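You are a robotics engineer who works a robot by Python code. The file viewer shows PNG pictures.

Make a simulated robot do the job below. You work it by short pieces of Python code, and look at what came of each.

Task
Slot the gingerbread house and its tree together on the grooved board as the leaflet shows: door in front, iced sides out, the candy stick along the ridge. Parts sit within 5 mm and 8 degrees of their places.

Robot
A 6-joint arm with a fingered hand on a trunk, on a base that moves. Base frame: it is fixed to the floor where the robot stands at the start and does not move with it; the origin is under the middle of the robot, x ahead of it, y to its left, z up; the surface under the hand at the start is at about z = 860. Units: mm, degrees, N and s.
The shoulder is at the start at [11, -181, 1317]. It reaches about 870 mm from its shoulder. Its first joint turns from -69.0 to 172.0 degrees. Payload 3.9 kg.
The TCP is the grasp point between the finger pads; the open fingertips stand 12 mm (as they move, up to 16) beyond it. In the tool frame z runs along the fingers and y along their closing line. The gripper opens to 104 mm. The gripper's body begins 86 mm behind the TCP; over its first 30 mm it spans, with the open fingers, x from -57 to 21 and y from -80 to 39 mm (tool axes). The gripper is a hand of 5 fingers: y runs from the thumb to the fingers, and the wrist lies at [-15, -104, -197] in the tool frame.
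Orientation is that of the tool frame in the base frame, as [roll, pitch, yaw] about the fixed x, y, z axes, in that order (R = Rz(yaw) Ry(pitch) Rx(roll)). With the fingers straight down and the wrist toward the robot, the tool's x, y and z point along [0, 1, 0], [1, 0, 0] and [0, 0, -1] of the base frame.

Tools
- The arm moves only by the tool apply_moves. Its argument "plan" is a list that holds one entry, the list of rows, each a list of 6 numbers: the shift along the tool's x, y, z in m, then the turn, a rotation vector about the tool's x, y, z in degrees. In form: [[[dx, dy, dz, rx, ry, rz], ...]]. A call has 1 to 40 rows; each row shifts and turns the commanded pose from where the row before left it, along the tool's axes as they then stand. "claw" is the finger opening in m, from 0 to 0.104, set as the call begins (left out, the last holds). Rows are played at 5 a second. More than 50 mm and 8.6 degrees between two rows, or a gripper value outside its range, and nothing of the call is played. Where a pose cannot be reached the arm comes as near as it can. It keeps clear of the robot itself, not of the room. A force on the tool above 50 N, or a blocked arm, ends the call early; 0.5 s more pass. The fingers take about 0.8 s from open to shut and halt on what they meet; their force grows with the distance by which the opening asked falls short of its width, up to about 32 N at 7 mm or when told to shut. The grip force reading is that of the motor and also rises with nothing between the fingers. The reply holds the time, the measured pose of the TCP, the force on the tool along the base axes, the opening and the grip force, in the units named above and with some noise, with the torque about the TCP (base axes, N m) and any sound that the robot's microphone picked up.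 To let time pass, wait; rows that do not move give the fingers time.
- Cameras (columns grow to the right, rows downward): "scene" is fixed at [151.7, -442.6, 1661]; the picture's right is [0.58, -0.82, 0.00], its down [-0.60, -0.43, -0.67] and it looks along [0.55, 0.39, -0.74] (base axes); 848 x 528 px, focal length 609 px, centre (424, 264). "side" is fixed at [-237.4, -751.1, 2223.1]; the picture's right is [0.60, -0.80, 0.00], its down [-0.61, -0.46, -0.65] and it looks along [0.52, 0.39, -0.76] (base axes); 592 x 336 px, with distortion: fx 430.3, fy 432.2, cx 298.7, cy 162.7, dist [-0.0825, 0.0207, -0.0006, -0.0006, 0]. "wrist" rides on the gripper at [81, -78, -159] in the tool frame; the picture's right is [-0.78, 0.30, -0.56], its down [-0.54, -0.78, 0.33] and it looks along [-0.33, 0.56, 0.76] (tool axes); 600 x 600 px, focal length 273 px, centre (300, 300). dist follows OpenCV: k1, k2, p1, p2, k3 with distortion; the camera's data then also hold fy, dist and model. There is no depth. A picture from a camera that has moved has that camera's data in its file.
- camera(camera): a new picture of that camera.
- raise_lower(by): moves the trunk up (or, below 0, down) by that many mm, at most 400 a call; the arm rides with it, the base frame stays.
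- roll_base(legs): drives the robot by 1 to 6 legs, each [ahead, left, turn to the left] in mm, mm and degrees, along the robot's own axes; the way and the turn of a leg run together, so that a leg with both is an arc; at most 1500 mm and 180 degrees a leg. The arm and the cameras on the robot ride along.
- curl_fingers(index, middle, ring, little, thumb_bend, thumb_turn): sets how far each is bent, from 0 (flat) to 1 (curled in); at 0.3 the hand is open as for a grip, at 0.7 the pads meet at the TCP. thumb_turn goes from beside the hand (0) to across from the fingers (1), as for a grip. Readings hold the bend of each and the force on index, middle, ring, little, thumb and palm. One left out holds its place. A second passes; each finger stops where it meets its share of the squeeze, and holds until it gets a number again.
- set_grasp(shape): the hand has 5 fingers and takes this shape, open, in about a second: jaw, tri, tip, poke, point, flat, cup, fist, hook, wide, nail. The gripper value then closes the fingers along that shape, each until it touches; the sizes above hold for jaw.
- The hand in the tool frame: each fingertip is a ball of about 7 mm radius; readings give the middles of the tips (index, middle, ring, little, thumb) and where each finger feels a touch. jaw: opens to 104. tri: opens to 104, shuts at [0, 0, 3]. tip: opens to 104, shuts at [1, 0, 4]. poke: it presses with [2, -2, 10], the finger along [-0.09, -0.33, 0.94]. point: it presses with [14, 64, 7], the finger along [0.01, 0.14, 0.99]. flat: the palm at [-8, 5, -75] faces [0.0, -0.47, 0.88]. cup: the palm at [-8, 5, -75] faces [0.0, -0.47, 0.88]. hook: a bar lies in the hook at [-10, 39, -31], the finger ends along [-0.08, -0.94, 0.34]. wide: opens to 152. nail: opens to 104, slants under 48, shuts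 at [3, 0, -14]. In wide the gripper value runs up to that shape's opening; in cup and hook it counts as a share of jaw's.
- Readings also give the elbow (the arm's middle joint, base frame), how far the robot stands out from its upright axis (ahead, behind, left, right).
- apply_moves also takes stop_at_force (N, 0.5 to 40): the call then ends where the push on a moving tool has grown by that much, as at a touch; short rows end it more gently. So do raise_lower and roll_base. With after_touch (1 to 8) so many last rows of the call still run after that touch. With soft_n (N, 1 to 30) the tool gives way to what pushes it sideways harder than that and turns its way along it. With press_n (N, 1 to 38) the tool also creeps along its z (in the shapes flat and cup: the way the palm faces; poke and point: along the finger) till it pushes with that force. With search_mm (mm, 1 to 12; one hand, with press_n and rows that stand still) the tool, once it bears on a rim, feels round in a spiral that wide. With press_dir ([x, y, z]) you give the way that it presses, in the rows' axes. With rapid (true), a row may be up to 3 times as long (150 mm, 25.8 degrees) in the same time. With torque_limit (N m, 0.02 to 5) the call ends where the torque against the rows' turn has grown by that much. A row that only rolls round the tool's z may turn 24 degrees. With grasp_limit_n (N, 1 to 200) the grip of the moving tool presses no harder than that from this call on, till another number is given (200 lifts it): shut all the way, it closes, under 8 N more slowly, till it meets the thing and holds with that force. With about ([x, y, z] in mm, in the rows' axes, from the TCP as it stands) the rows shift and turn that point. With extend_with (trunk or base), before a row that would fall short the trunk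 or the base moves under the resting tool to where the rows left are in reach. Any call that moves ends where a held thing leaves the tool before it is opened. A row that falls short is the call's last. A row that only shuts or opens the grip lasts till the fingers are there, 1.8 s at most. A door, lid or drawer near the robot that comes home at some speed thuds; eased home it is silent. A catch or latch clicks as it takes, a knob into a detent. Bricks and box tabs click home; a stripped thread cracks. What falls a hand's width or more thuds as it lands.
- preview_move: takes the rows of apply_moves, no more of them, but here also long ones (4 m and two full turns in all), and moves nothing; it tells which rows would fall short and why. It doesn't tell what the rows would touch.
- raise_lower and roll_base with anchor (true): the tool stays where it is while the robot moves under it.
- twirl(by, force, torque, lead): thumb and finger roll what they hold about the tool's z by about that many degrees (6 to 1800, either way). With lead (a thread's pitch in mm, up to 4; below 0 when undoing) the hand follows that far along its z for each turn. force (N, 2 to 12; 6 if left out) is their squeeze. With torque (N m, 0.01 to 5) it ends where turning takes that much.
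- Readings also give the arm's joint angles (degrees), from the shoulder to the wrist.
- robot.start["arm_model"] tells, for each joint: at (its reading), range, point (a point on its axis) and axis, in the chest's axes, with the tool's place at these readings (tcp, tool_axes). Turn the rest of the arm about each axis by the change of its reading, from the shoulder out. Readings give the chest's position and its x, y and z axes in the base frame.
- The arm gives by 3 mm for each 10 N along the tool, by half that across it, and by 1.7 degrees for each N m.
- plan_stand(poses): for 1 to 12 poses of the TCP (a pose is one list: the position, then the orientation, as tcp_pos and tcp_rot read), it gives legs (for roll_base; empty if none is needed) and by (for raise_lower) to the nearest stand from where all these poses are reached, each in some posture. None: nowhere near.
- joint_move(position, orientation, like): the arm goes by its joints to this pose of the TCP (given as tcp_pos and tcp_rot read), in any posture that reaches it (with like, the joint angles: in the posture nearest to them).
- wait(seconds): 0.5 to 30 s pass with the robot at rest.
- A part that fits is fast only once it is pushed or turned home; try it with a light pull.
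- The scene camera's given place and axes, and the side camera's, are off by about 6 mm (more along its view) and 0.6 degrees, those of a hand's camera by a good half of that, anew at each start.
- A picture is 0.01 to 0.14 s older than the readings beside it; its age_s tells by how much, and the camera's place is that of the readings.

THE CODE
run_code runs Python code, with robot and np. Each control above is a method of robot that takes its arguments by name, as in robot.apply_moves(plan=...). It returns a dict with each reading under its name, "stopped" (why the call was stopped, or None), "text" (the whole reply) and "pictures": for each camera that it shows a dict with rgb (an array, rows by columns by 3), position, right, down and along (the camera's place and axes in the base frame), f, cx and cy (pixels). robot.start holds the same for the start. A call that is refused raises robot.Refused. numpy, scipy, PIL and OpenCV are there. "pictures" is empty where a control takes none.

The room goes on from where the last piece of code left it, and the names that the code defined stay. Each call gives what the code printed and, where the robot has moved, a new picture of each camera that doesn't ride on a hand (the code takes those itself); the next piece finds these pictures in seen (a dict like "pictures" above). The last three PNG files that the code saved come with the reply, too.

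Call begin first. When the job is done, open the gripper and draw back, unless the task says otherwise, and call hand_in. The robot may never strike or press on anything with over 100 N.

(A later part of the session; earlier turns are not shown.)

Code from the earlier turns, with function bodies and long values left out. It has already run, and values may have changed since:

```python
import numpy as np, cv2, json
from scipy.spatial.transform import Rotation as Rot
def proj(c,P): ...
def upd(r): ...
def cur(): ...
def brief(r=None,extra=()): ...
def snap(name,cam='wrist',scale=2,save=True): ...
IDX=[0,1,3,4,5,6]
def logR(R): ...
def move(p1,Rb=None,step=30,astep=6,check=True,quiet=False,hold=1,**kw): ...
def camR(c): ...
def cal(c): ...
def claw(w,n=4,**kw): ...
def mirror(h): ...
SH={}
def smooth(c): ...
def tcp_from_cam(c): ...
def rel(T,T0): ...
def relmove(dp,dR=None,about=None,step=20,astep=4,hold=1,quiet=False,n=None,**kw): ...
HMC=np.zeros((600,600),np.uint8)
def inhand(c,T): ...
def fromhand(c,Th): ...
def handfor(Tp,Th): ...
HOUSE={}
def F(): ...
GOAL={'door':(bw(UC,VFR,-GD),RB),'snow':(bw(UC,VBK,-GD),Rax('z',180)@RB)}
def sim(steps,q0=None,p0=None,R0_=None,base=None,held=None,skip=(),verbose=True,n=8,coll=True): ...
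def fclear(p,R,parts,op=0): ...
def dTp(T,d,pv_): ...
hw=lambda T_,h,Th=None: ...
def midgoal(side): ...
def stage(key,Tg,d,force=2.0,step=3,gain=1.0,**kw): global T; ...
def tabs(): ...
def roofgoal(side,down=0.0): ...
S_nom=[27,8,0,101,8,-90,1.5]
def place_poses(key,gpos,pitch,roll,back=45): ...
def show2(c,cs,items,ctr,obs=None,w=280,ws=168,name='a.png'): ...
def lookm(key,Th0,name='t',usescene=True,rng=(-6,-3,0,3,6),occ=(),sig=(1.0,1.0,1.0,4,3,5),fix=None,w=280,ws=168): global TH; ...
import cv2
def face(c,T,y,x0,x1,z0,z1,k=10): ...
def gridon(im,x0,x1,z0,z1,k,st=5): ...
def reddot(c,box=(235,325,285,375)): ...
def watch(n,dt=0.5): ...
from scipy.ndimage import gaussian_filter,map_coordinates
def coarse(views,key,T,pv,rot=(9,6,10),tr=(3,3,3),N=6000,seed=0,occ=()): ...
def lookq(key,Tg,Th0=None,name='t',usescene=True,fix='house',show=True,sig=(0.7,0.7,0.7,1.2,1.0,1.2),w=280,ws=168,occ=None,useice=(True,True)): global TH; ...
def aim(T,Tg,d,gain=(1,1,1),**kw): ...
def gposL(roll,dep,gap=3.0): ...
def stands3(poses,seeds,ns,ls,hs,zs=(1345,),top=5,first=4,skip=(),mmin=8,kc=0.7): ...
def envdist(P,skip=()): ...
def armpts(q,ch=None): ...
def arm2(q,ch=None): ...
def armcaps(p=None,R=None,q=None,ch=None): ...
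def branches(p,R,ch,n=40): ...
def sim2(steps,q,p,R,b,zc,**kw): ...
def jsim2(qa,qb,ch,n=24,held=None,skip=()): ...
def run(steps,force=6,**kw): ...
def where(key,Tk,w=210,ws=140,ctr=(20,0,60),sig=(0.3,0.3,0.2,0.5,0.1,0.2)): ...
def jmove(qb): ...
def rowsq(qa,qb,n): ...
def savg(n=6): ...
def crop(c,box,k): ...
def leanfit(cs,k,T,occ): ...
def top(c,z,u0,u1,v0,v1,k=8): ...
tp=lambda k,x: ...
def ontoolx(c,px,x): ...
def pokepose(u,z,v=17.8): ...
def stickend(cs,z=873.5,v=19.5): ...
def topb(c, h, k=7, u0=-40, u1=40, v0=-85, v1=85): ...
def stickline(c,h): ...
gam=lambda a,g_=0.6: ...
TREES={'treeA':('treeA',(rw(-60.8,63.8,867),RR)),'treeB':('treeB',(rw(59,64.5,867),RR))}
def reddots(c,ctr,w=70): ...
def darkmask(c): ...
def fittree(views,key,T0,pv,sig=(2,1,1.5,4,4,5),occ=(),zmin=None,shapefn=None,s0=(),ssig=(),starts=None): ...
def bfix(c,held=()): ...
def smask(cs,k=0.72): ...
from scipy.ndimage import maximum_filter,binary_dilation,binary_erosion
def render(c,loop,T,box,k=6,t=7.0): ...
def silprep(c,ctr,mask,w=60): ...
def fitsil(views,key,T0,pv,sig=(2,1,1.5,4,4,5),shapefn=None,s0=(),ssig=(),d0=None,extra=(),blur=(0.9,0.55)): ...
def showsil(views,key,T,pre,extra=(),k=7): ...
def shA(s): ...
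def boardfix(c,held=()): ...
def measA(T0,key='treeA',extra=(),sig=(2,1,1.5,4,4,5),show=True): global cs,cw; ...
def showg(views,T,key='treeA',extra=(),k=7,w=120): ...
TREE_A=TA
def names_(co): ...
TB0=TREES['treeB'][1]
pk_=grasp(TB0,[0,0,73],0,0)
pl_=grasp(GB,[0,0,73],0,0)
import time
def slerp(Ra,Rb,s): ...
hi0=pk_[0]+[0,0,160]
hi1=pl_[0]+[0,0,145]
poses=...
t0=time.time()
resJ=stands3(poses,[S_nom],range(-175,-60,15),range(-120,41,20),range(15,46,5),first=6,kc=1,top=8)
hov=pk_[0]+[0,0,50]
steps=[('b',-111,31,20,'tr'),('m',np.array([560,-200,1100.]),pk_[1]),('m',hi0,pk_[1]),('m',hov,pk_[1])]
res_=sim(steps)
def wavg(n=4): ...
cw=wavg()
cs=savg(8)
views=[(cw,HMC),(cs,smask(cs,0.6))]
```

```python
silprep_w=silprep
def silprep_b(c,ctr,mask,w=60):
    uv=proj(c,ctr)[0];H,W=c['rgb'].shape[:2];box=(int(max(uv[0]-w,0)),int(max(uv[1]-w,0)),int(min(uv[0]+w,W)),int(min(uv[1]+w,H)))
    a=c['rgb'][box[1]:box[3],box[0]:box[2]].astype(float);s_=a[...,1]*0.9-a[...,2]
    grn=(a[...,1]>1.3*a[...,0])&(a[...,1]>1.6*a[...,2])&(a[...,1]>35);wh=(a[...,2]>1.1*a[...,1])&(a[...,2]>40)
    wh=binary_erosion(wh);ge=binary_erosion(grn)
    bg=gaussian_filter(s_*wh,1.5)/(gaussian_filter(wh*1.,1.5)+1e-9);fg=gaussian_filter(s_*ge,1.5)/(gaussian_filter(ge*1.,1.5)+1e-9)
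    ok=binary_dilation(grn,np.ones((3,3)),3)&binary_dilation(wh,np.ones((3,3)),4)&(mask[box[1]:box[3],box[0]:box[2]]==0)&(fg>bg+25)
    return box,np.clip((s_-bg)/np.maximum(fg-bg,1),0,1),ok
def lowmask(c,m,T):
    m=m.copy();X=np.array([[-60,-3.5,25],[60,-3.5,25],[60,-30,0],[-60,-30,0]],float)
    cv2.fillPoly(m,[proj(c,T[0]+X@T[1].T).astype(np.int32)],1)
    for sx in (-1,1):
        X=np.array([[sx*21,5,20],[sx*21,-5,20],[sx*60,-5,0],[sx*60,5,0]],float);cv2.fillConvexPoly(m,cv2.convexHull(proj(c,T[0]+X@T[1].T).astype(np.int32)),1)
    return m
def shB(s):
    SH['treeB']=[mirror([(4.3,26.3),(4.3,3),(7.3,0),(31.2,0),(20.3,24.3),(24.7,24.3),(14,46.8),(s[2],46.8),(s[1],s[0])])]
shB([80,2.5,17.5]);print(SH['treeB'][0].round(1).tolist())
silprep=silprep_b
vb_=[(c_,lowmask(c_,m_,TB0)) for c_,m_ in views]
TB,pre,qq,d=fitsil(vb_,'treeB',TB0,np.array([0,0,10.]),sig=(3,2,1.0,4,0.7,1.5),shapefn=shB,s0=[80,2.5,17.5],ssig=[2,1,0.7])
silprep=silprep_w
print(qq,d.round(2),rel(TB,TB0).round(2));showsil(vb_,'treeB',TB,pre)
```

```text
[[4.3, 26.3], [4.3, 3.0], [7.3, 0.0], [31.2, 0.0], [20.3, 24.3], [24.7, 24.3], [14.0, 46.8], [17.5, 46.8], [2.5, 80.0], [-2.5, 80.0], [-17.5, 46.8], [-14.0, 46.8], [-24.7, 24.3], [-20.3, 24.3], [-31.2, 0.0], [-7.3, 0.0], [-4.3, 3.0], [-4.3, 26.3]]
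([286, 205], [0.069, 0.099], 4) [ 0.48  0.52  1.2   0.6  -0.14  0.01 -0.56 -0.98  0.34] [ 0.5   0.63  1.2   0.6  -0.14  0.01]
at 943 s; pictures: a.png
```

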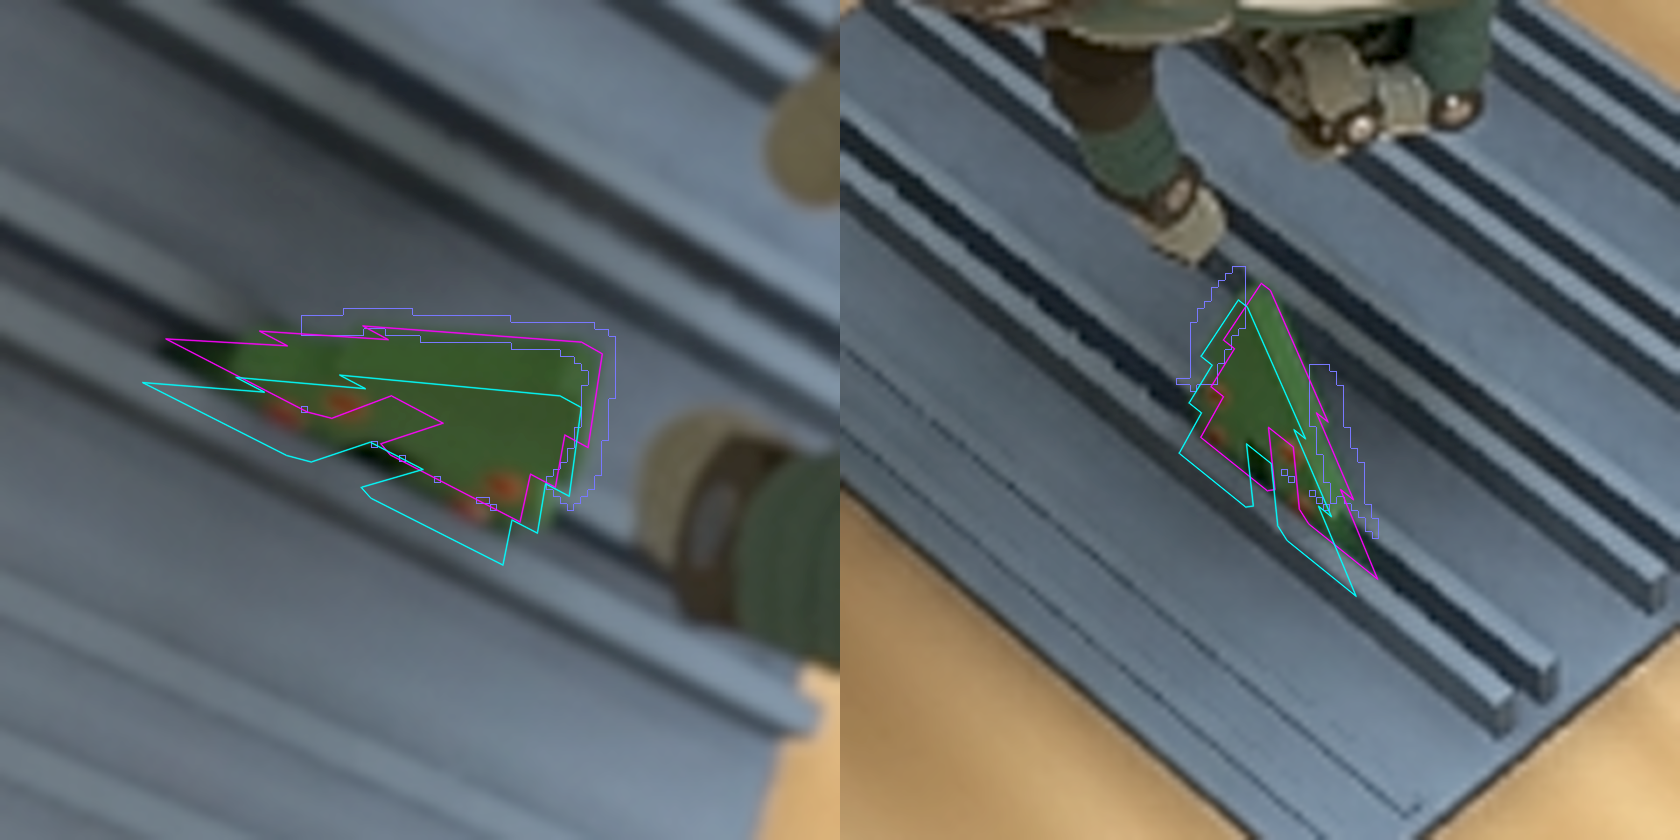

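```python
shB([79.5,1.7,17.7])
TREES['treeB']=('treeB',TB)
pc,Rc=tcp_from_cam(cw);Rg=pk_[1];TIP=np.array([0.6,-0.8,3.5])
pg=TB[0]+TB[1]@[0,0,69]-Rg@TIP
print(pc,pg,np.degrees(logR(Rg@Rc.T)))
r=relmove(pg+[0,0,18]-pc,Rg@Rc.T,step=8,hold=2,stop_at_force=2.8)
cw=wavg();pc,Rc=tcp_from_cam(cw);print(pc-pg,np.degrees(logR(Rg@Rc.T)))
r=relmove(pg-pc,step=3,hold=3,stop_at_force=2.8)
cw=wavg();cs=savg(6);pc,Rc=tcp_from_cam(cw);print(pc-pg,r['fingertips'])
views=[(cw,HMC),(cs,smask(cs,0.6))];showg(views,TB,'treeB',k=7,w=120)
```

```text
[632.05  -8.71 990.46] [631.27  -8.18 940.7 ] [-0.09  0.25 -0.  ]
t 944.8 pos [631.3, -8.5, 958.9] rot [-179.8, 0.1, 81.2] F [-0.6, 0.8, 0.8] M [-0.01, -0.01, -0.04] w 22.8 g 0.0 ff [0.0, 0.1, 0.0, 0.0, 0.0, 0.0] stop None
[ 0.04 -0.72 16.99] [ 0.12 -0.21  0.04]
t 946.8 pos [631.0, -9.3, 942.3] rot [-179.8, 0.1, 81.2] F [0.3, 0.6, -0.5] M [-0.01, 0.02, -0.03] w 22.8 g 0.0 ff [0.0, 0.0, 0.1, 0.0, 0.0, 0.0] stop None
[-0.41 -0.92  0.6 ] [[-0.7, 18.9, 3.8], [-8.8, -2.1, -47.0], [-24.7, -7.0, -55.1], [-36.4, -7.9, -61.3], [0.4, -19.4, 2.9]]
at 947 s; pictures: scene, side, a.png
```

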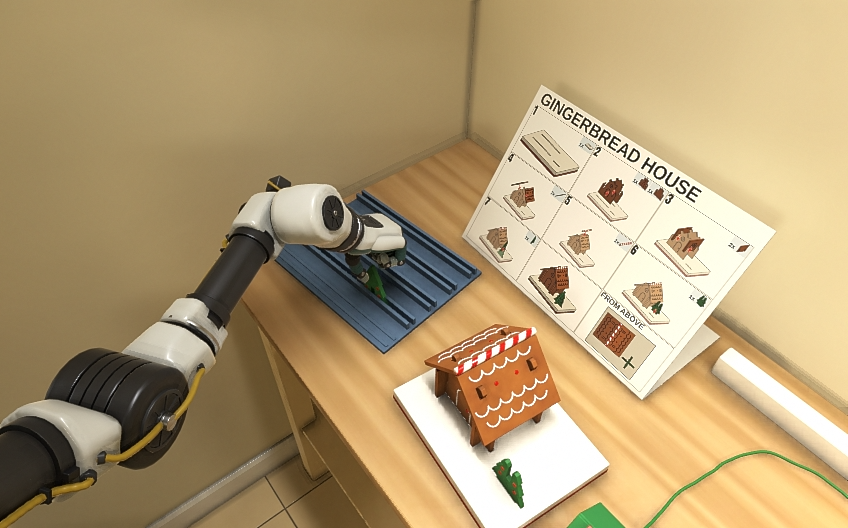

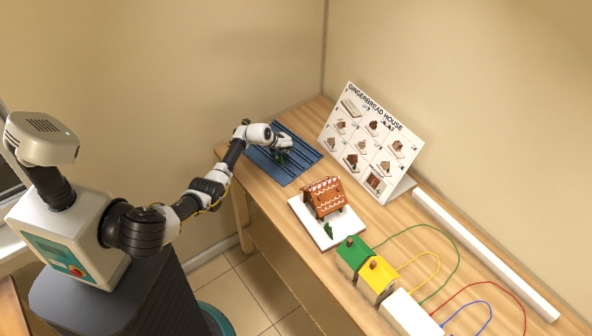

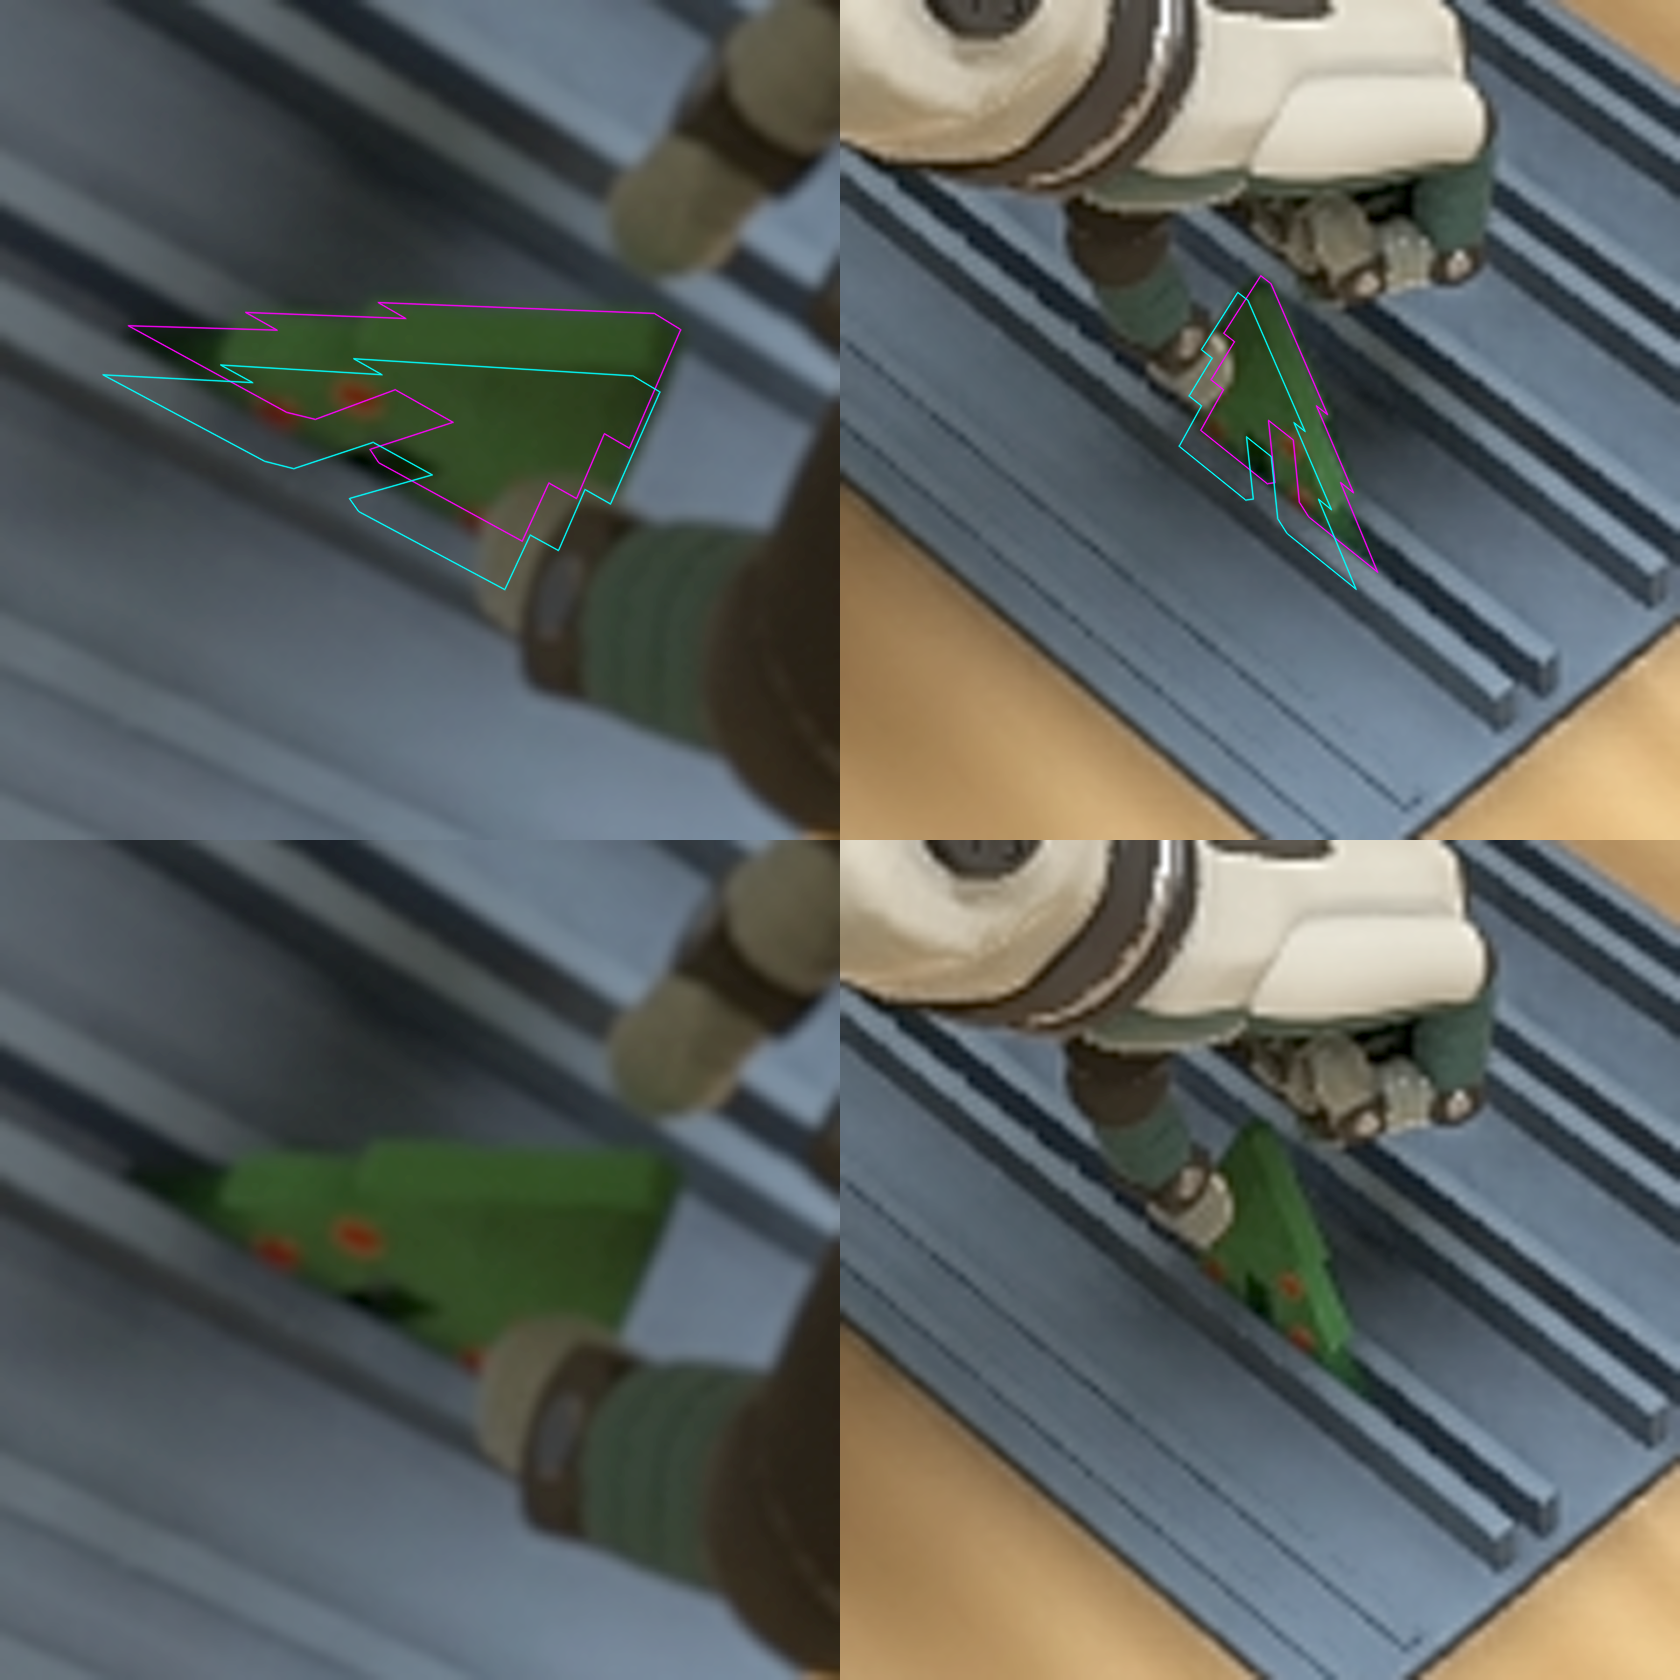

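```python
r=relmove([0.3,0.6,-0.3],hold=2,quiet=True)
r=claw(12,4,grasp_limit_n=7);brief(r)
r=claw(0,8,grasp_limit_n=7);brief(r);print(r['fingertips'],r.get('touch'));print(F())
cw=wavg();TH=inhand(cw,TB);print(TH[0])
r=relmove([0,0,6],step=2,hold=3,stop_at_force=2.8);print(r['fingertips'],r.get('touch'))
cw=wavg();cs=savg(6);T=fromhand(cw,TH)
views=[(cw,HMC),(cs,smask(cs,0.6))];showg(views,T,'treeB',k=7,w=120)
```

```text
t 948.8 pos [631.1, -9.3, 942.3] rot [-179.8, 0.1, 81.2] F [0.2, -0.4, 0.2] M [0.02, -0.01, 0.05] w 9.9 g 0.2 ff [0.0, 0.1, 0.1, 0.0, 0.1, 0.1] stop None
t 951.0 pos [629.9, -7.7, 941.1] rot [-179.8, 0.1, 81.2] F [0.4, -0.8, -0.2] M [0.01, 0.01, -0.1] w 1.4 g 6.9 ff [7.4, 0.0, 0.0, 0.0, 7.2, 0.0] stop None
[[1.3, 7.0, 4.1], [-8.6, -2.1, -58.1], [-24.7, -5.1, -64.9], [-36.8, -6.0, -69.8], [-0.3, -10.8, 2.5]] [[1.2, 3.2, 4.2], None, None, None, [-0.5, -3.7, 3.0]]
[ 0.17  0.01 -0.3 ]
[ 0.77  1.24 72.73]
t 952.9 pos [632.5, -7.3, 946.6] rot [-179.8, 0.1, 81.2] F [0.4, 0.7, 0.3] M [0.03, -0.02, 0.01] w 1.4 g 7.4 ff [7.2, 0.0, 0.0, 0.0, 7.2, 0.0] stop None
[[1.3, 7.0, 4.1], [-8.6, -2.1, -58.1], [-25.0, -3.8, -65.7], [-36.8, -6.0, -69.8], [-0.3, -10.8, 2.5]] [[1.4, 3.0, 4.2], None, None, None, [-0.2, -4.5, 3.3]]
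at 953 s; pictures: scene, side, a.png
```

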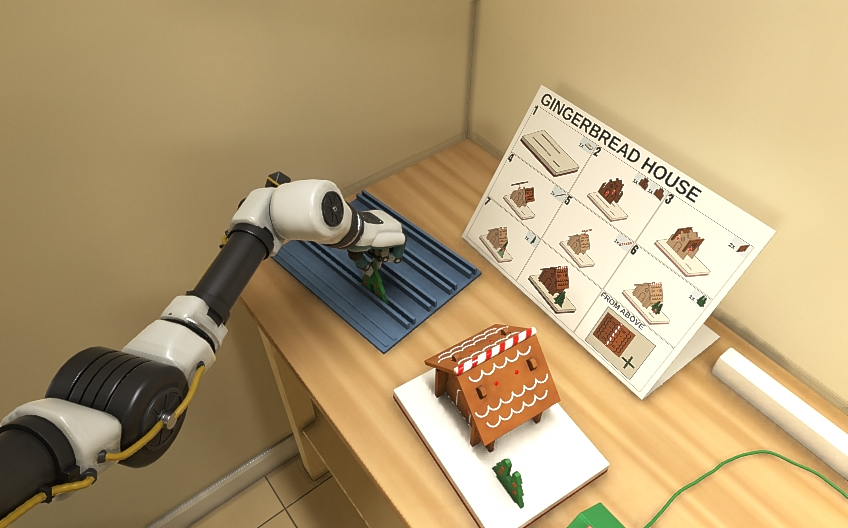

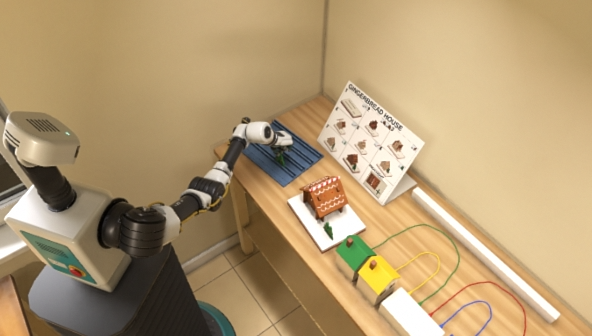

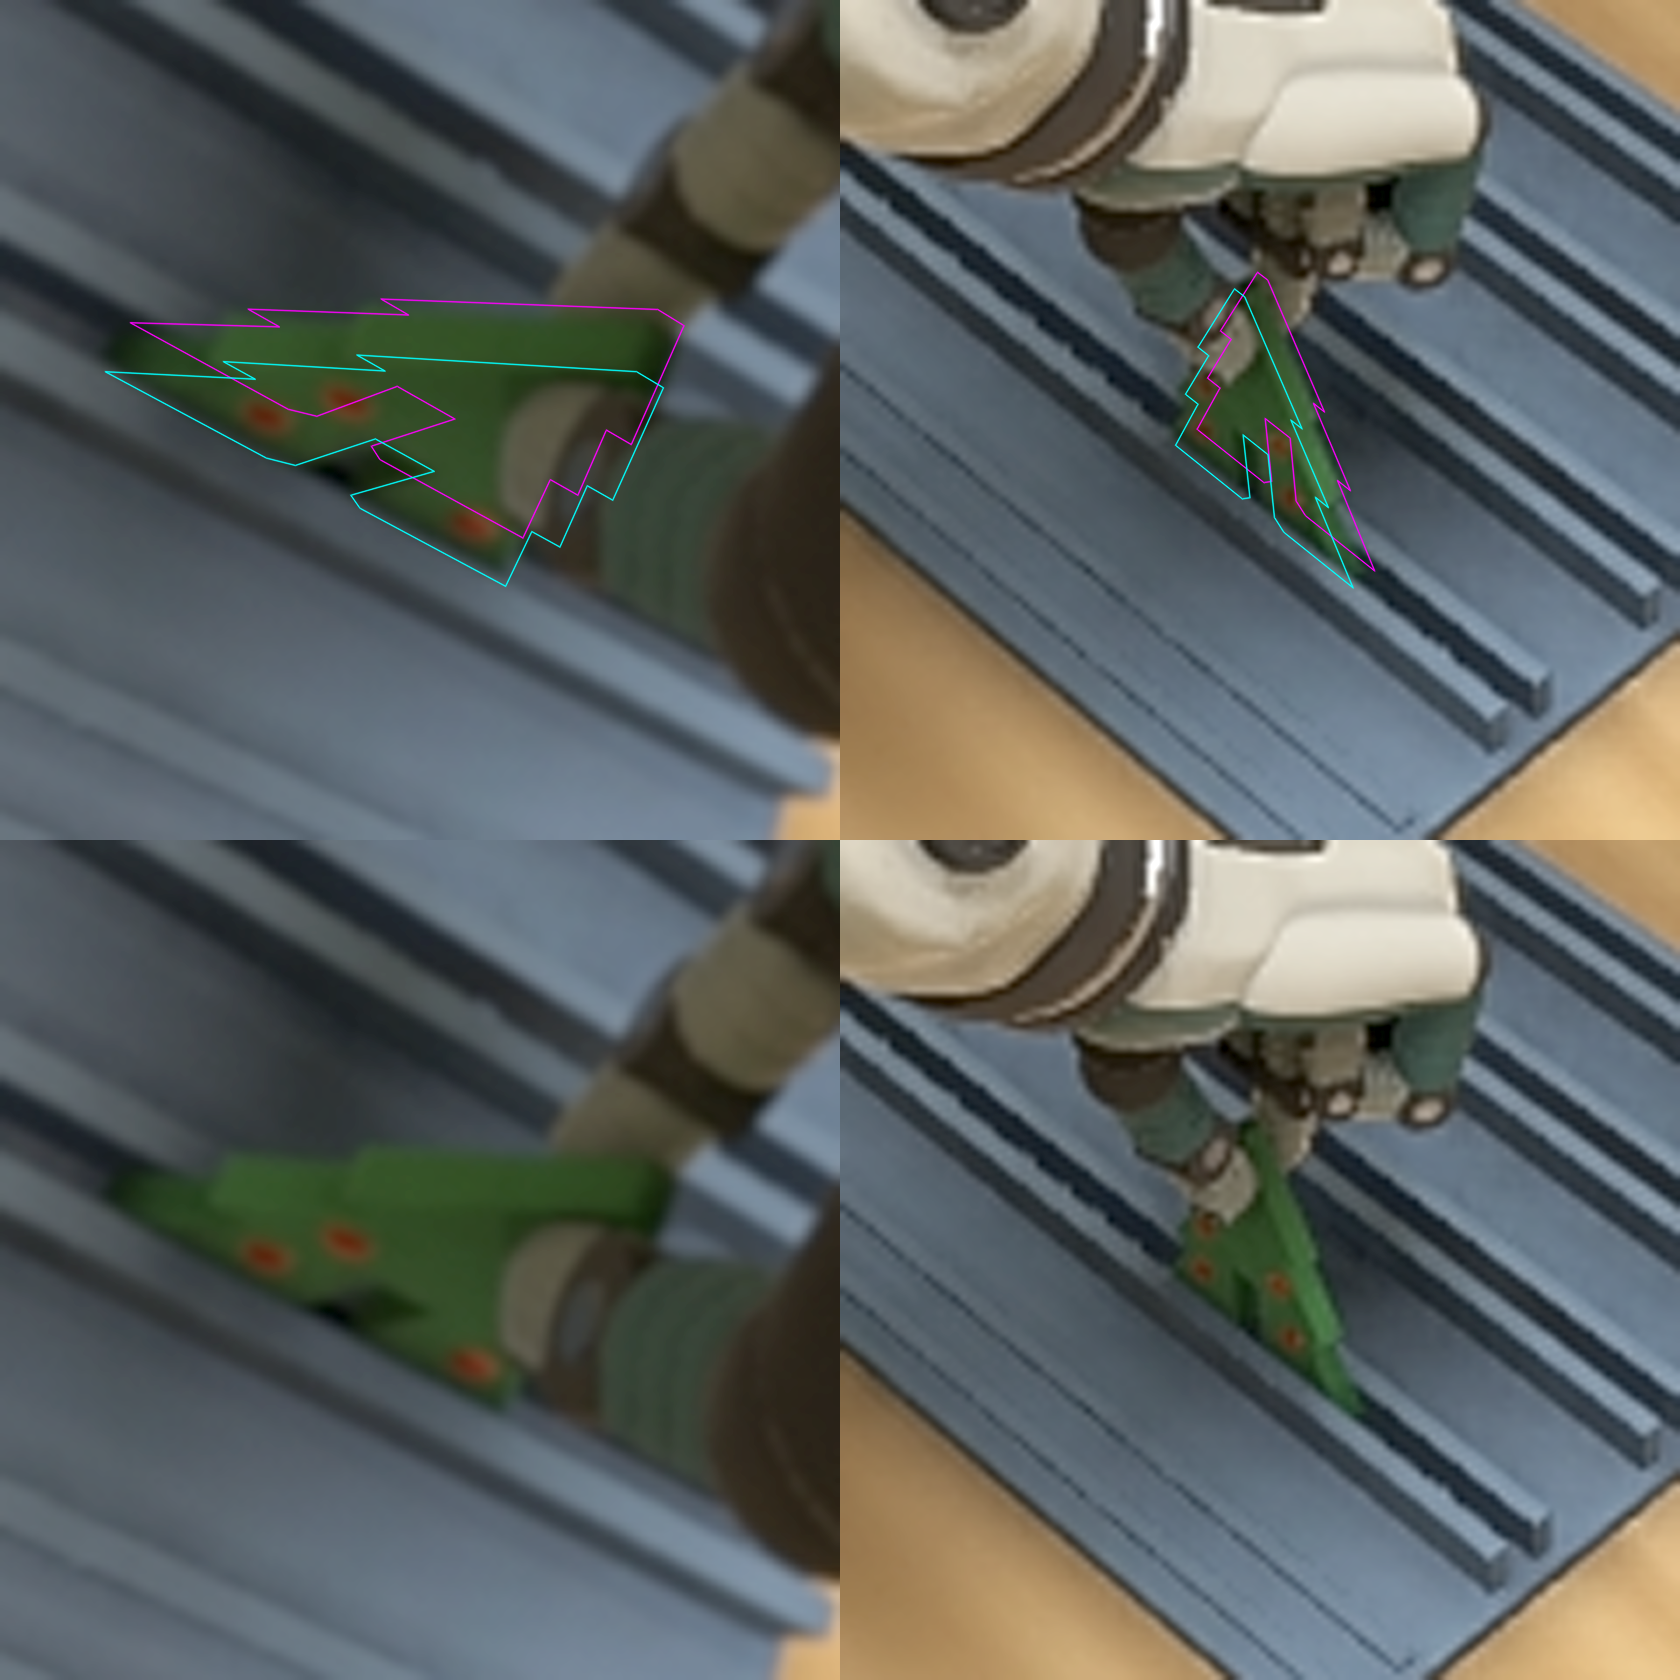

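```python
def dots(c,T): 
    D=np.array(reddots(c,proj(c,T[0]+T[1]@[0,0,35])[0]));return D[np.argsort(D[:,0])].round(1).tolist() if len(D) else []
print(dots(cw,T))
r=relmove([0,0,16],step=2,hold=3,stop_at_force=2.8);print(r['fingertips'],r.get('touch'))
for i in range(4):
    cw=wavg(3);T=fromhand(cw,TH);print(dots(cw,T));r=upd(robot.wait(seconds=2))
print(r['fingertips'],r.get('touch'))
cw=wavg();cs=savg(6);T=fromhand(cw,TH)
views=[(cw,HMC),(cs,smask(cs,0.6))];showg(views,T,'treeB',k=7,w=120)
```

```text
[[247.5, 361.2], [259.0, 359.1]]
t 955.3 pos [630.1, -7.3, 961.7] rot [-179.8, 0.1, 81.2] F [0.6, 0.0, -1.1] M [-0.01, -0.01, 0.0] w 0.3 g 7.3 ff [6.8, 0.1, 0.0, 0.0, 6.8, 0.0] stop None
[[1.0, 7.7, 5.1], [-8.6, -2.1, -58.1], [-25.0, -3.8, -65.7], [-36.8, -6.0, -69.8], [0.5, -8.9, 3.6]] [[0.2, 3.2, 4.0], None, None, None, [0.4, -2.5, 2.3]]
[[247.5, 367.5], [259.3, 363.4], [278.0, 381.5]]
[[247.5, 367.6], [259.3, 363.4], [277.8, 381.5]]
[[247.0, 367.1], [258.8, 363.2], [277.5, 381.5]]
[[247.0, 367.1], [258.8, 363.2], [277.5, 381.5]]
[[0.8, 7.6, 5.2], [-8.6, -2.1, -58.1], [-25.0, -3.8, -65.7], [-36.8, -6.0, -69.8], [-0.1, -10.5, 3.2]] [[0.9, 2.5, 3.4], None, None, None, [0.7, -3.3, 2.5]]
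at 963 s; pictures: scene, side, a.png
```

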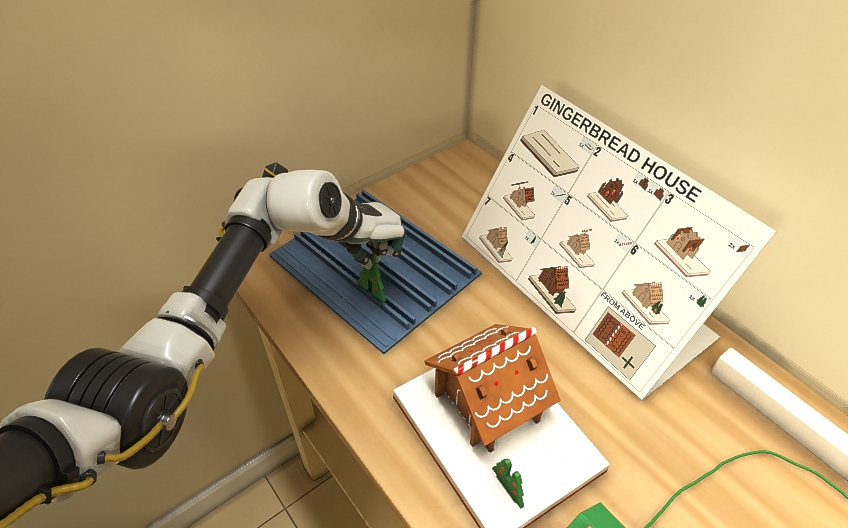

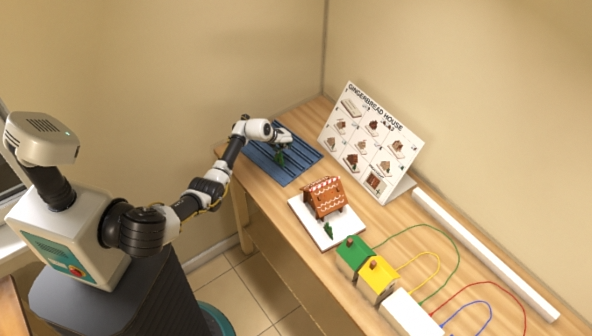

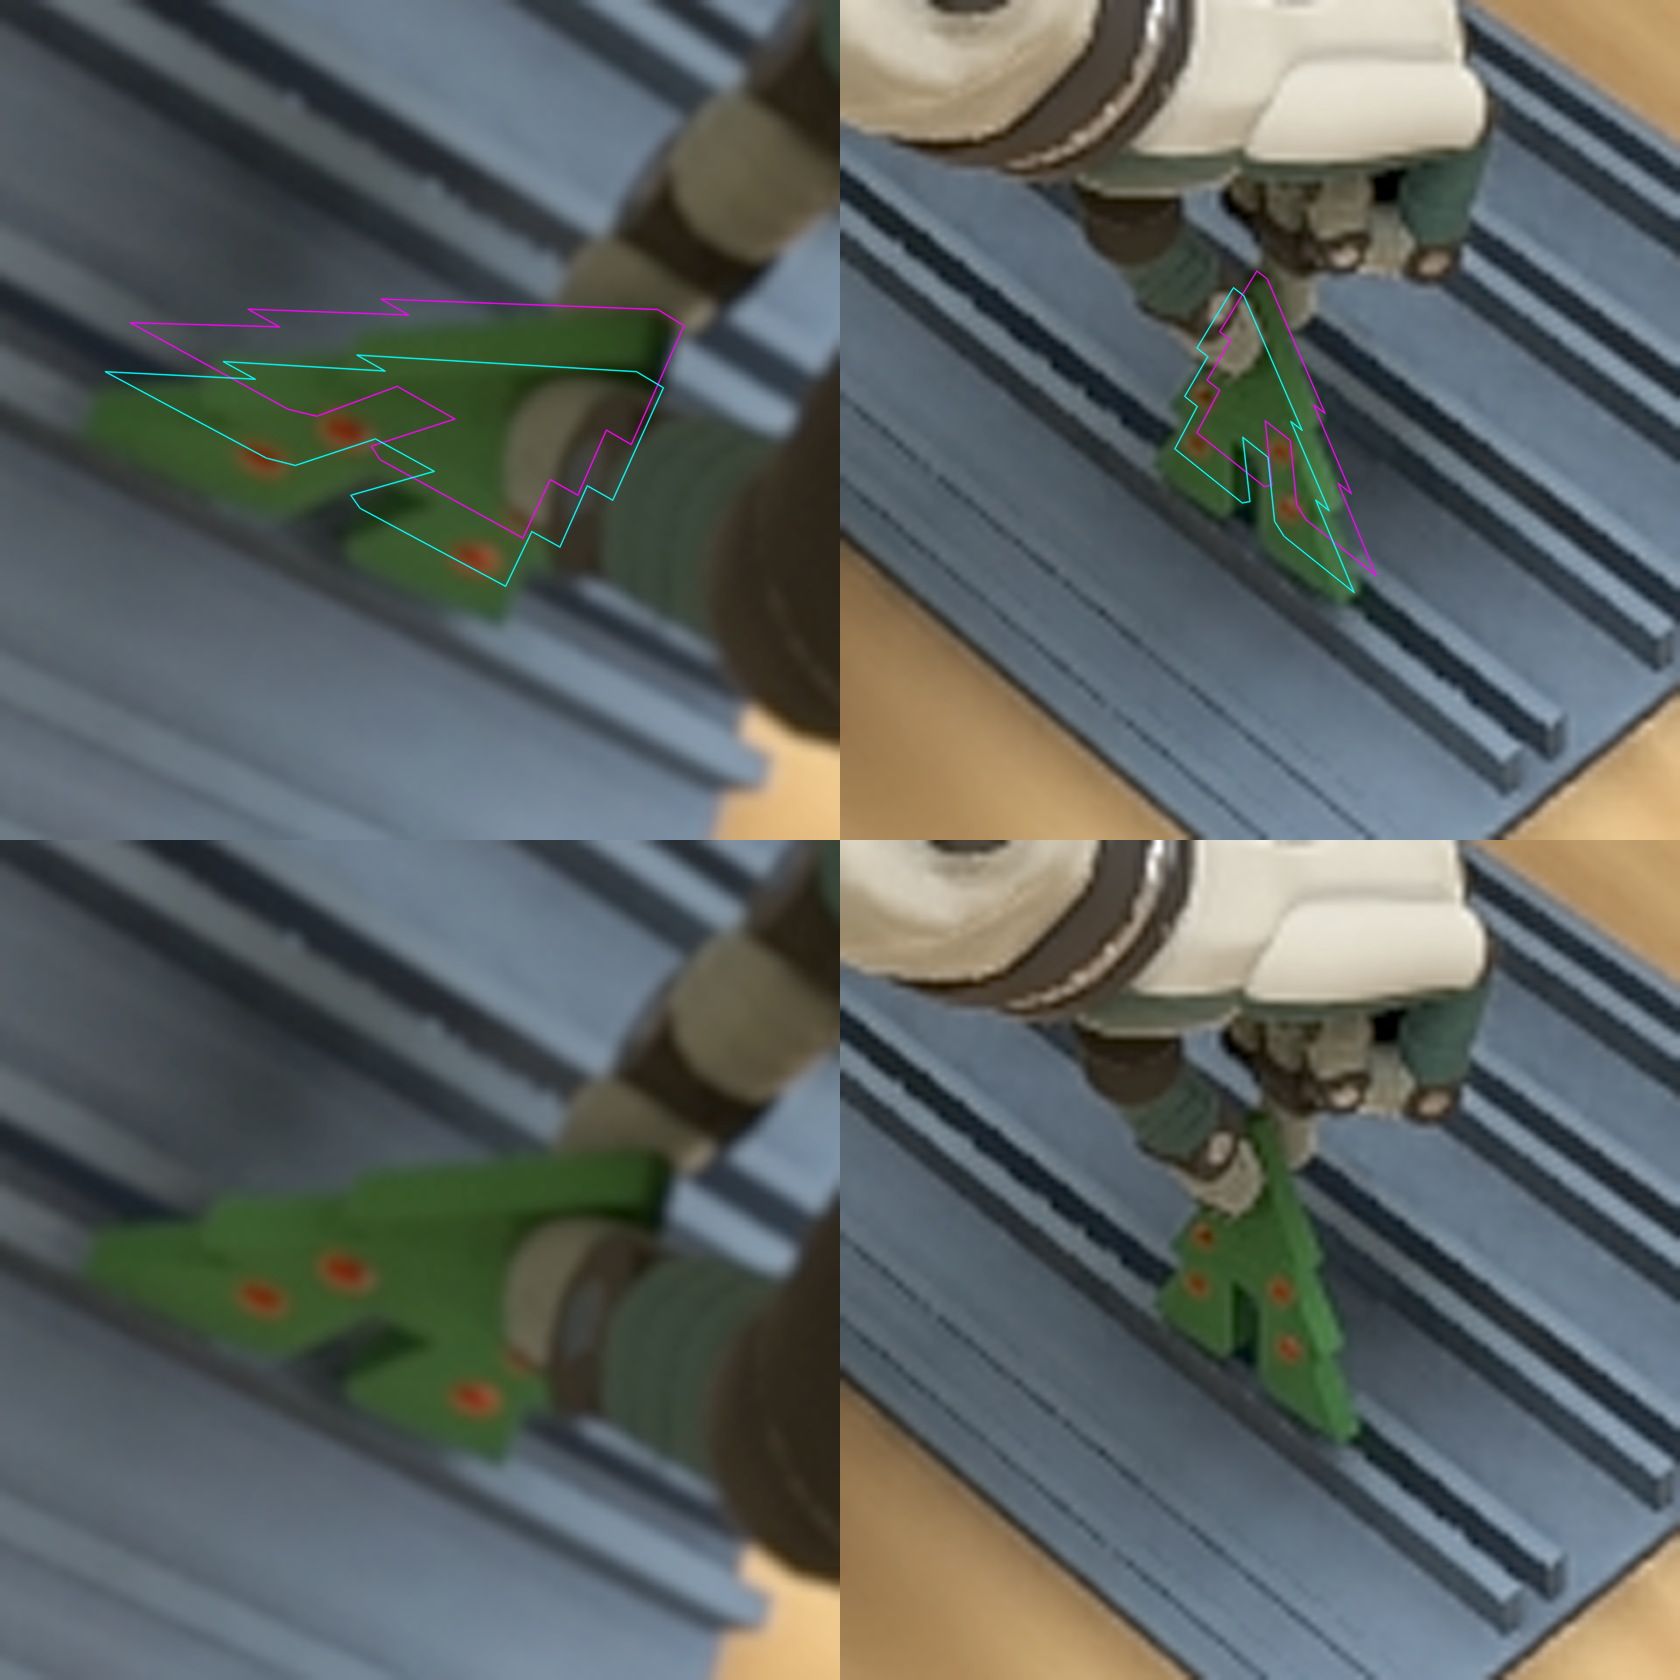

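```python
silprep=silprep_b
T0_=dTp(T,np.array([0,-0.5,-0.8,-6,0,-2.]),np.array([0,0,69.]))
T,pre,qq,d=fitsil(views,'treeB',T0_,np.array([0,0,69.]),sig=(1.5,1,1.5,4,4,5))
silprep=silprep_w
print(qq,d.round(2));showsil(views,'treeB',T,pre)
THnomB=TH;TH=inhand(cw,T);print(TH[0],rel(TH,THnomB).round(1), 'pinch in part',((np.array([0.5,-0.5,3.8])-TH[0])@TH[1]).round(1))
TREES.pop('treeB',None)
GB=(TREE_A[0]+TREE_A[1]@[0,0,15]*1.0,GOAL['treeB'][1]);GB=(np.r_[GB[0][:2],GOAL['treeB'][0][2]],GB[1]);print(GB[0]-GOAL['treeB'][0])
pL,RL=handfor(GB,TH);print(pL,Rot.from_matrix(RL).as_euler('xyz',degrees=True),fclear(pL,RL,HOUSE,24))
p,R=cur();hi0=np.r_[p[:2],1110];hi1=np.r_[pL[:2],1110]
steps=[('m',hi0,R)]+[('m',hi0+(hi1-hi0)*s_,slerp(R,RL,s_)) for s_ in (0.5,1)]+[('m',pL+[0,0,85],RL)]
res_=sim(steps+[('m',pL,RL)],held=('treeB',TH));print(res_[:2])
```

```text
([312, 241], [0.158, 0.159], 7) [ 1.47  1.26  0.8  -1.11  0.35  6.93]
[-0.23 -6.53 72.43] [ 1.  -7.8  0.4 -7.1  0.7  4.9] pinch in part [-1.3 -1.4 68.9]
[-0.79  0.23  0.  ]
[ 473.55 -353.57  955.66] [173.69   0.4  152.6 ] (22.3, 'roofR', 1)
m [ 630.   -8. 1110.] q [56, 1, 59, -15, -82, 24] margin 24 clear (25.8, 'rack', 99)
m [ 552. -181. 1110.] q [31, 39, 95, 44, -85, -2] margin 25 clear (46.0, 'doorH', 99)
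m [ 474. -354. 1110.] q [13, 77, 75, 111, -76, -58] margin 33 clear (24.2, 'roofRH', 99)
m [ 474. -354. 1041.] q [12, 70, 72, 105, -74, -63] margin 39 clear (22.2, 'treeAR', 99)
m [ 474. -354.  956.] q [16, 59, 61, 96, -74, -72] margin 40 clear (-7.0, 'treeAR', 99)
(np.float64(24.07807521648786), (-7.0, 'treeAR', 99))
at 963 s; pictures: a.png
```

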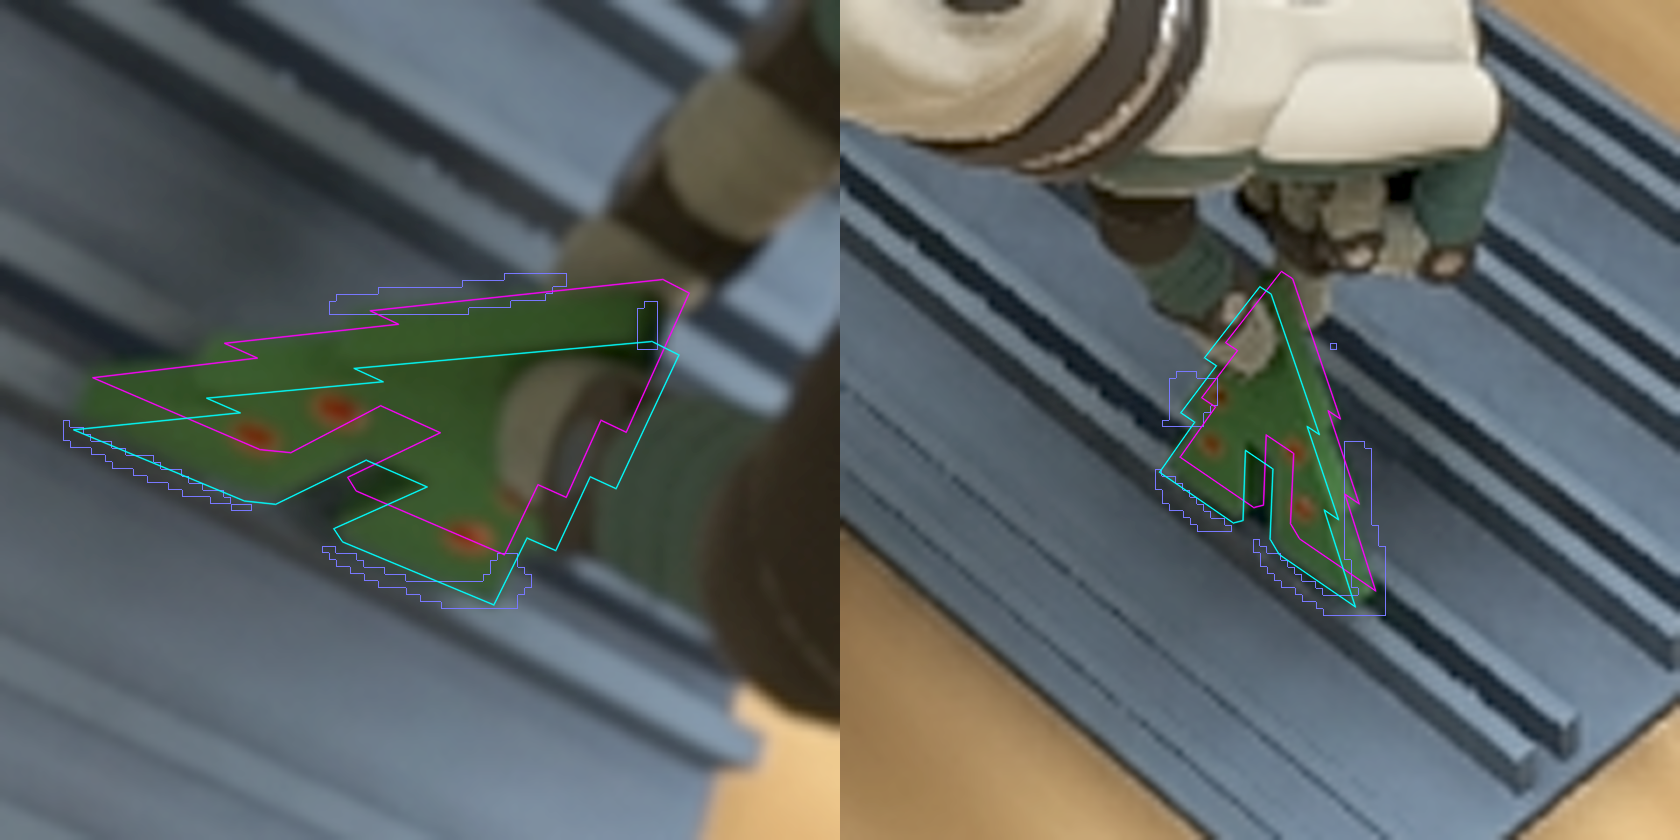

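```python
hi0=np.r_[p[:2],1118];hi1=np.r_[pL[:2],1118]
steps=[('m',hi0,R)]+[('m',hi0+(hi1-hi0)*s_,slerp(R,RL,s_)) for s_ in (0.5,1)]+[('m',pL+[0,0,92],RL)]
res_=sim(steps,held=('treeB',TH));assert res_[0]>8 and res_[1][0]>15
for st in steps:
    r=move(st[1],st[2],step=10,astep=2.5,stop_at_force=4,hold=2)
    cw=wavg(2);T=fromhand(cw,TH);print(dots(cw,T),r['fingertips'][0],r['fingertips'][4])
    if r['stopped'] or r['grip_force' if 'grip_force' in r else list(r.keys())[0]] is None: break
    if max(r.get('finger forces',[9]))<3: break
cw=wavg();cs=savg(6);T=fromhand(cw,TH)
views=[(cw,HMC),(cs,smask(cs,0.6))];showg(views,T,'treeB',extra=[('treeAv',TREE_A)],k=5,w=168)
print(rel(T,GB).round(1))
```

```text
m [ 630.   -8. 1118.] q [57, 1, 59, -15, -83, 24] margin 24 clear (26.8, 'rack', 99)
m [ 552. -181. 1118.] q [32, 39, 95, 44, -86, -1] margin 24 clear (53.1, 'doorH', 99)
m [ 474. -354. 1118.] q [14, 78, 75, 111, -76, -58] margin 32 clear (32.2, 'roofRH', 99)
m [ 474. -354. 1048.] q [12, 71, 72, 106, -74, -63] margin 39 clear (29.0, 'treeAR', 99)
t 970.1 pos [631.9, -7.4, 1117.8] rot [-179.9, 0.3, 81.3] F [-0.1, -0.2, -0.6] M [0.0, 0.03, 0.01] w 0.0 g 6.6 ff [7.1, 0.0, 0.0, 0.0, 7.2, 0.0] stop None ('joint angles', [58.0, 0.7, 0.0, 58.3, -16.2, -83.1, 24.9])
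[[246.8, 367.2], [258.9, 363.1], [277.5, 381.5]] [0.8, 7.6, 5.2] [-0.1, -10.5, 3.2]
t 978.5 pos [551.4, -181.0, 1118.8] rot [176.9, -0.9, 117.1] F [-0.3, 0.5, -0.1] M [0.0, -0.02, -0.01] w 0.0 g 7.0 ff [7.0, 0.0, 0.1, 0.1, 7.0, 0.0] stop None ('joint angles', [33.3, 39.2, 0.0, 95.8, 44.3, -87.6, -1.8])
[[247.0, 367.2], [259.0, 363.3], [277.5, 381.5]] [0.8, 7.6, 5.2] [-0.1, -10.5, 3.2]
t 986.8 pos [472.3, -353.6, 1116.4] rot [173.5, 0.1, 152.6] F [0.2, 0.8, -0.2] M [-0.02, 0.02, 0.02] w 0.0 g 7.0 ff [6.9, 0.0, 0.0, 0.0, 6.9, 0.1] stop None ('joint angles', [13.3, 79.2, 0.0, 77.5, 112.3, -75.5, -57.0])
[[207.0, 388.2], [246.7, 367.7], [258.8, 363.9], [277.0, 381.8]] [0.8, 7.6, 5.2] [-0.1, -10.5, 3.2]
t 990.2 pos [474.3, -354.2, 1048.5] rot [173.8, 0.8, 152.3] F [-1.1, -0.2, 0.1] M [0.01, 0.0, 0.01] w 0.1 g 6.7 ff [6.7, 0.0, 0.0, 0.0, 6.6, 0.0] stop None ('joint angles', [11.1, 72.2, 0.0, 74.9, 106.4, -72.5, -61.4])
[[212.7, 402.1], [220.4, 396.8], [225.5, 374.3], [246.6, 367.7], [258.8, 364.0], [276.8, 381.9]] [0.8, 7.6, 5.2] [-0.1, -10.5, 3.2]
[ 1.7 -0.1 92.1 -0.2 -0.4 -0.3]
at 990 s; pictures: scene, side, a.png
```

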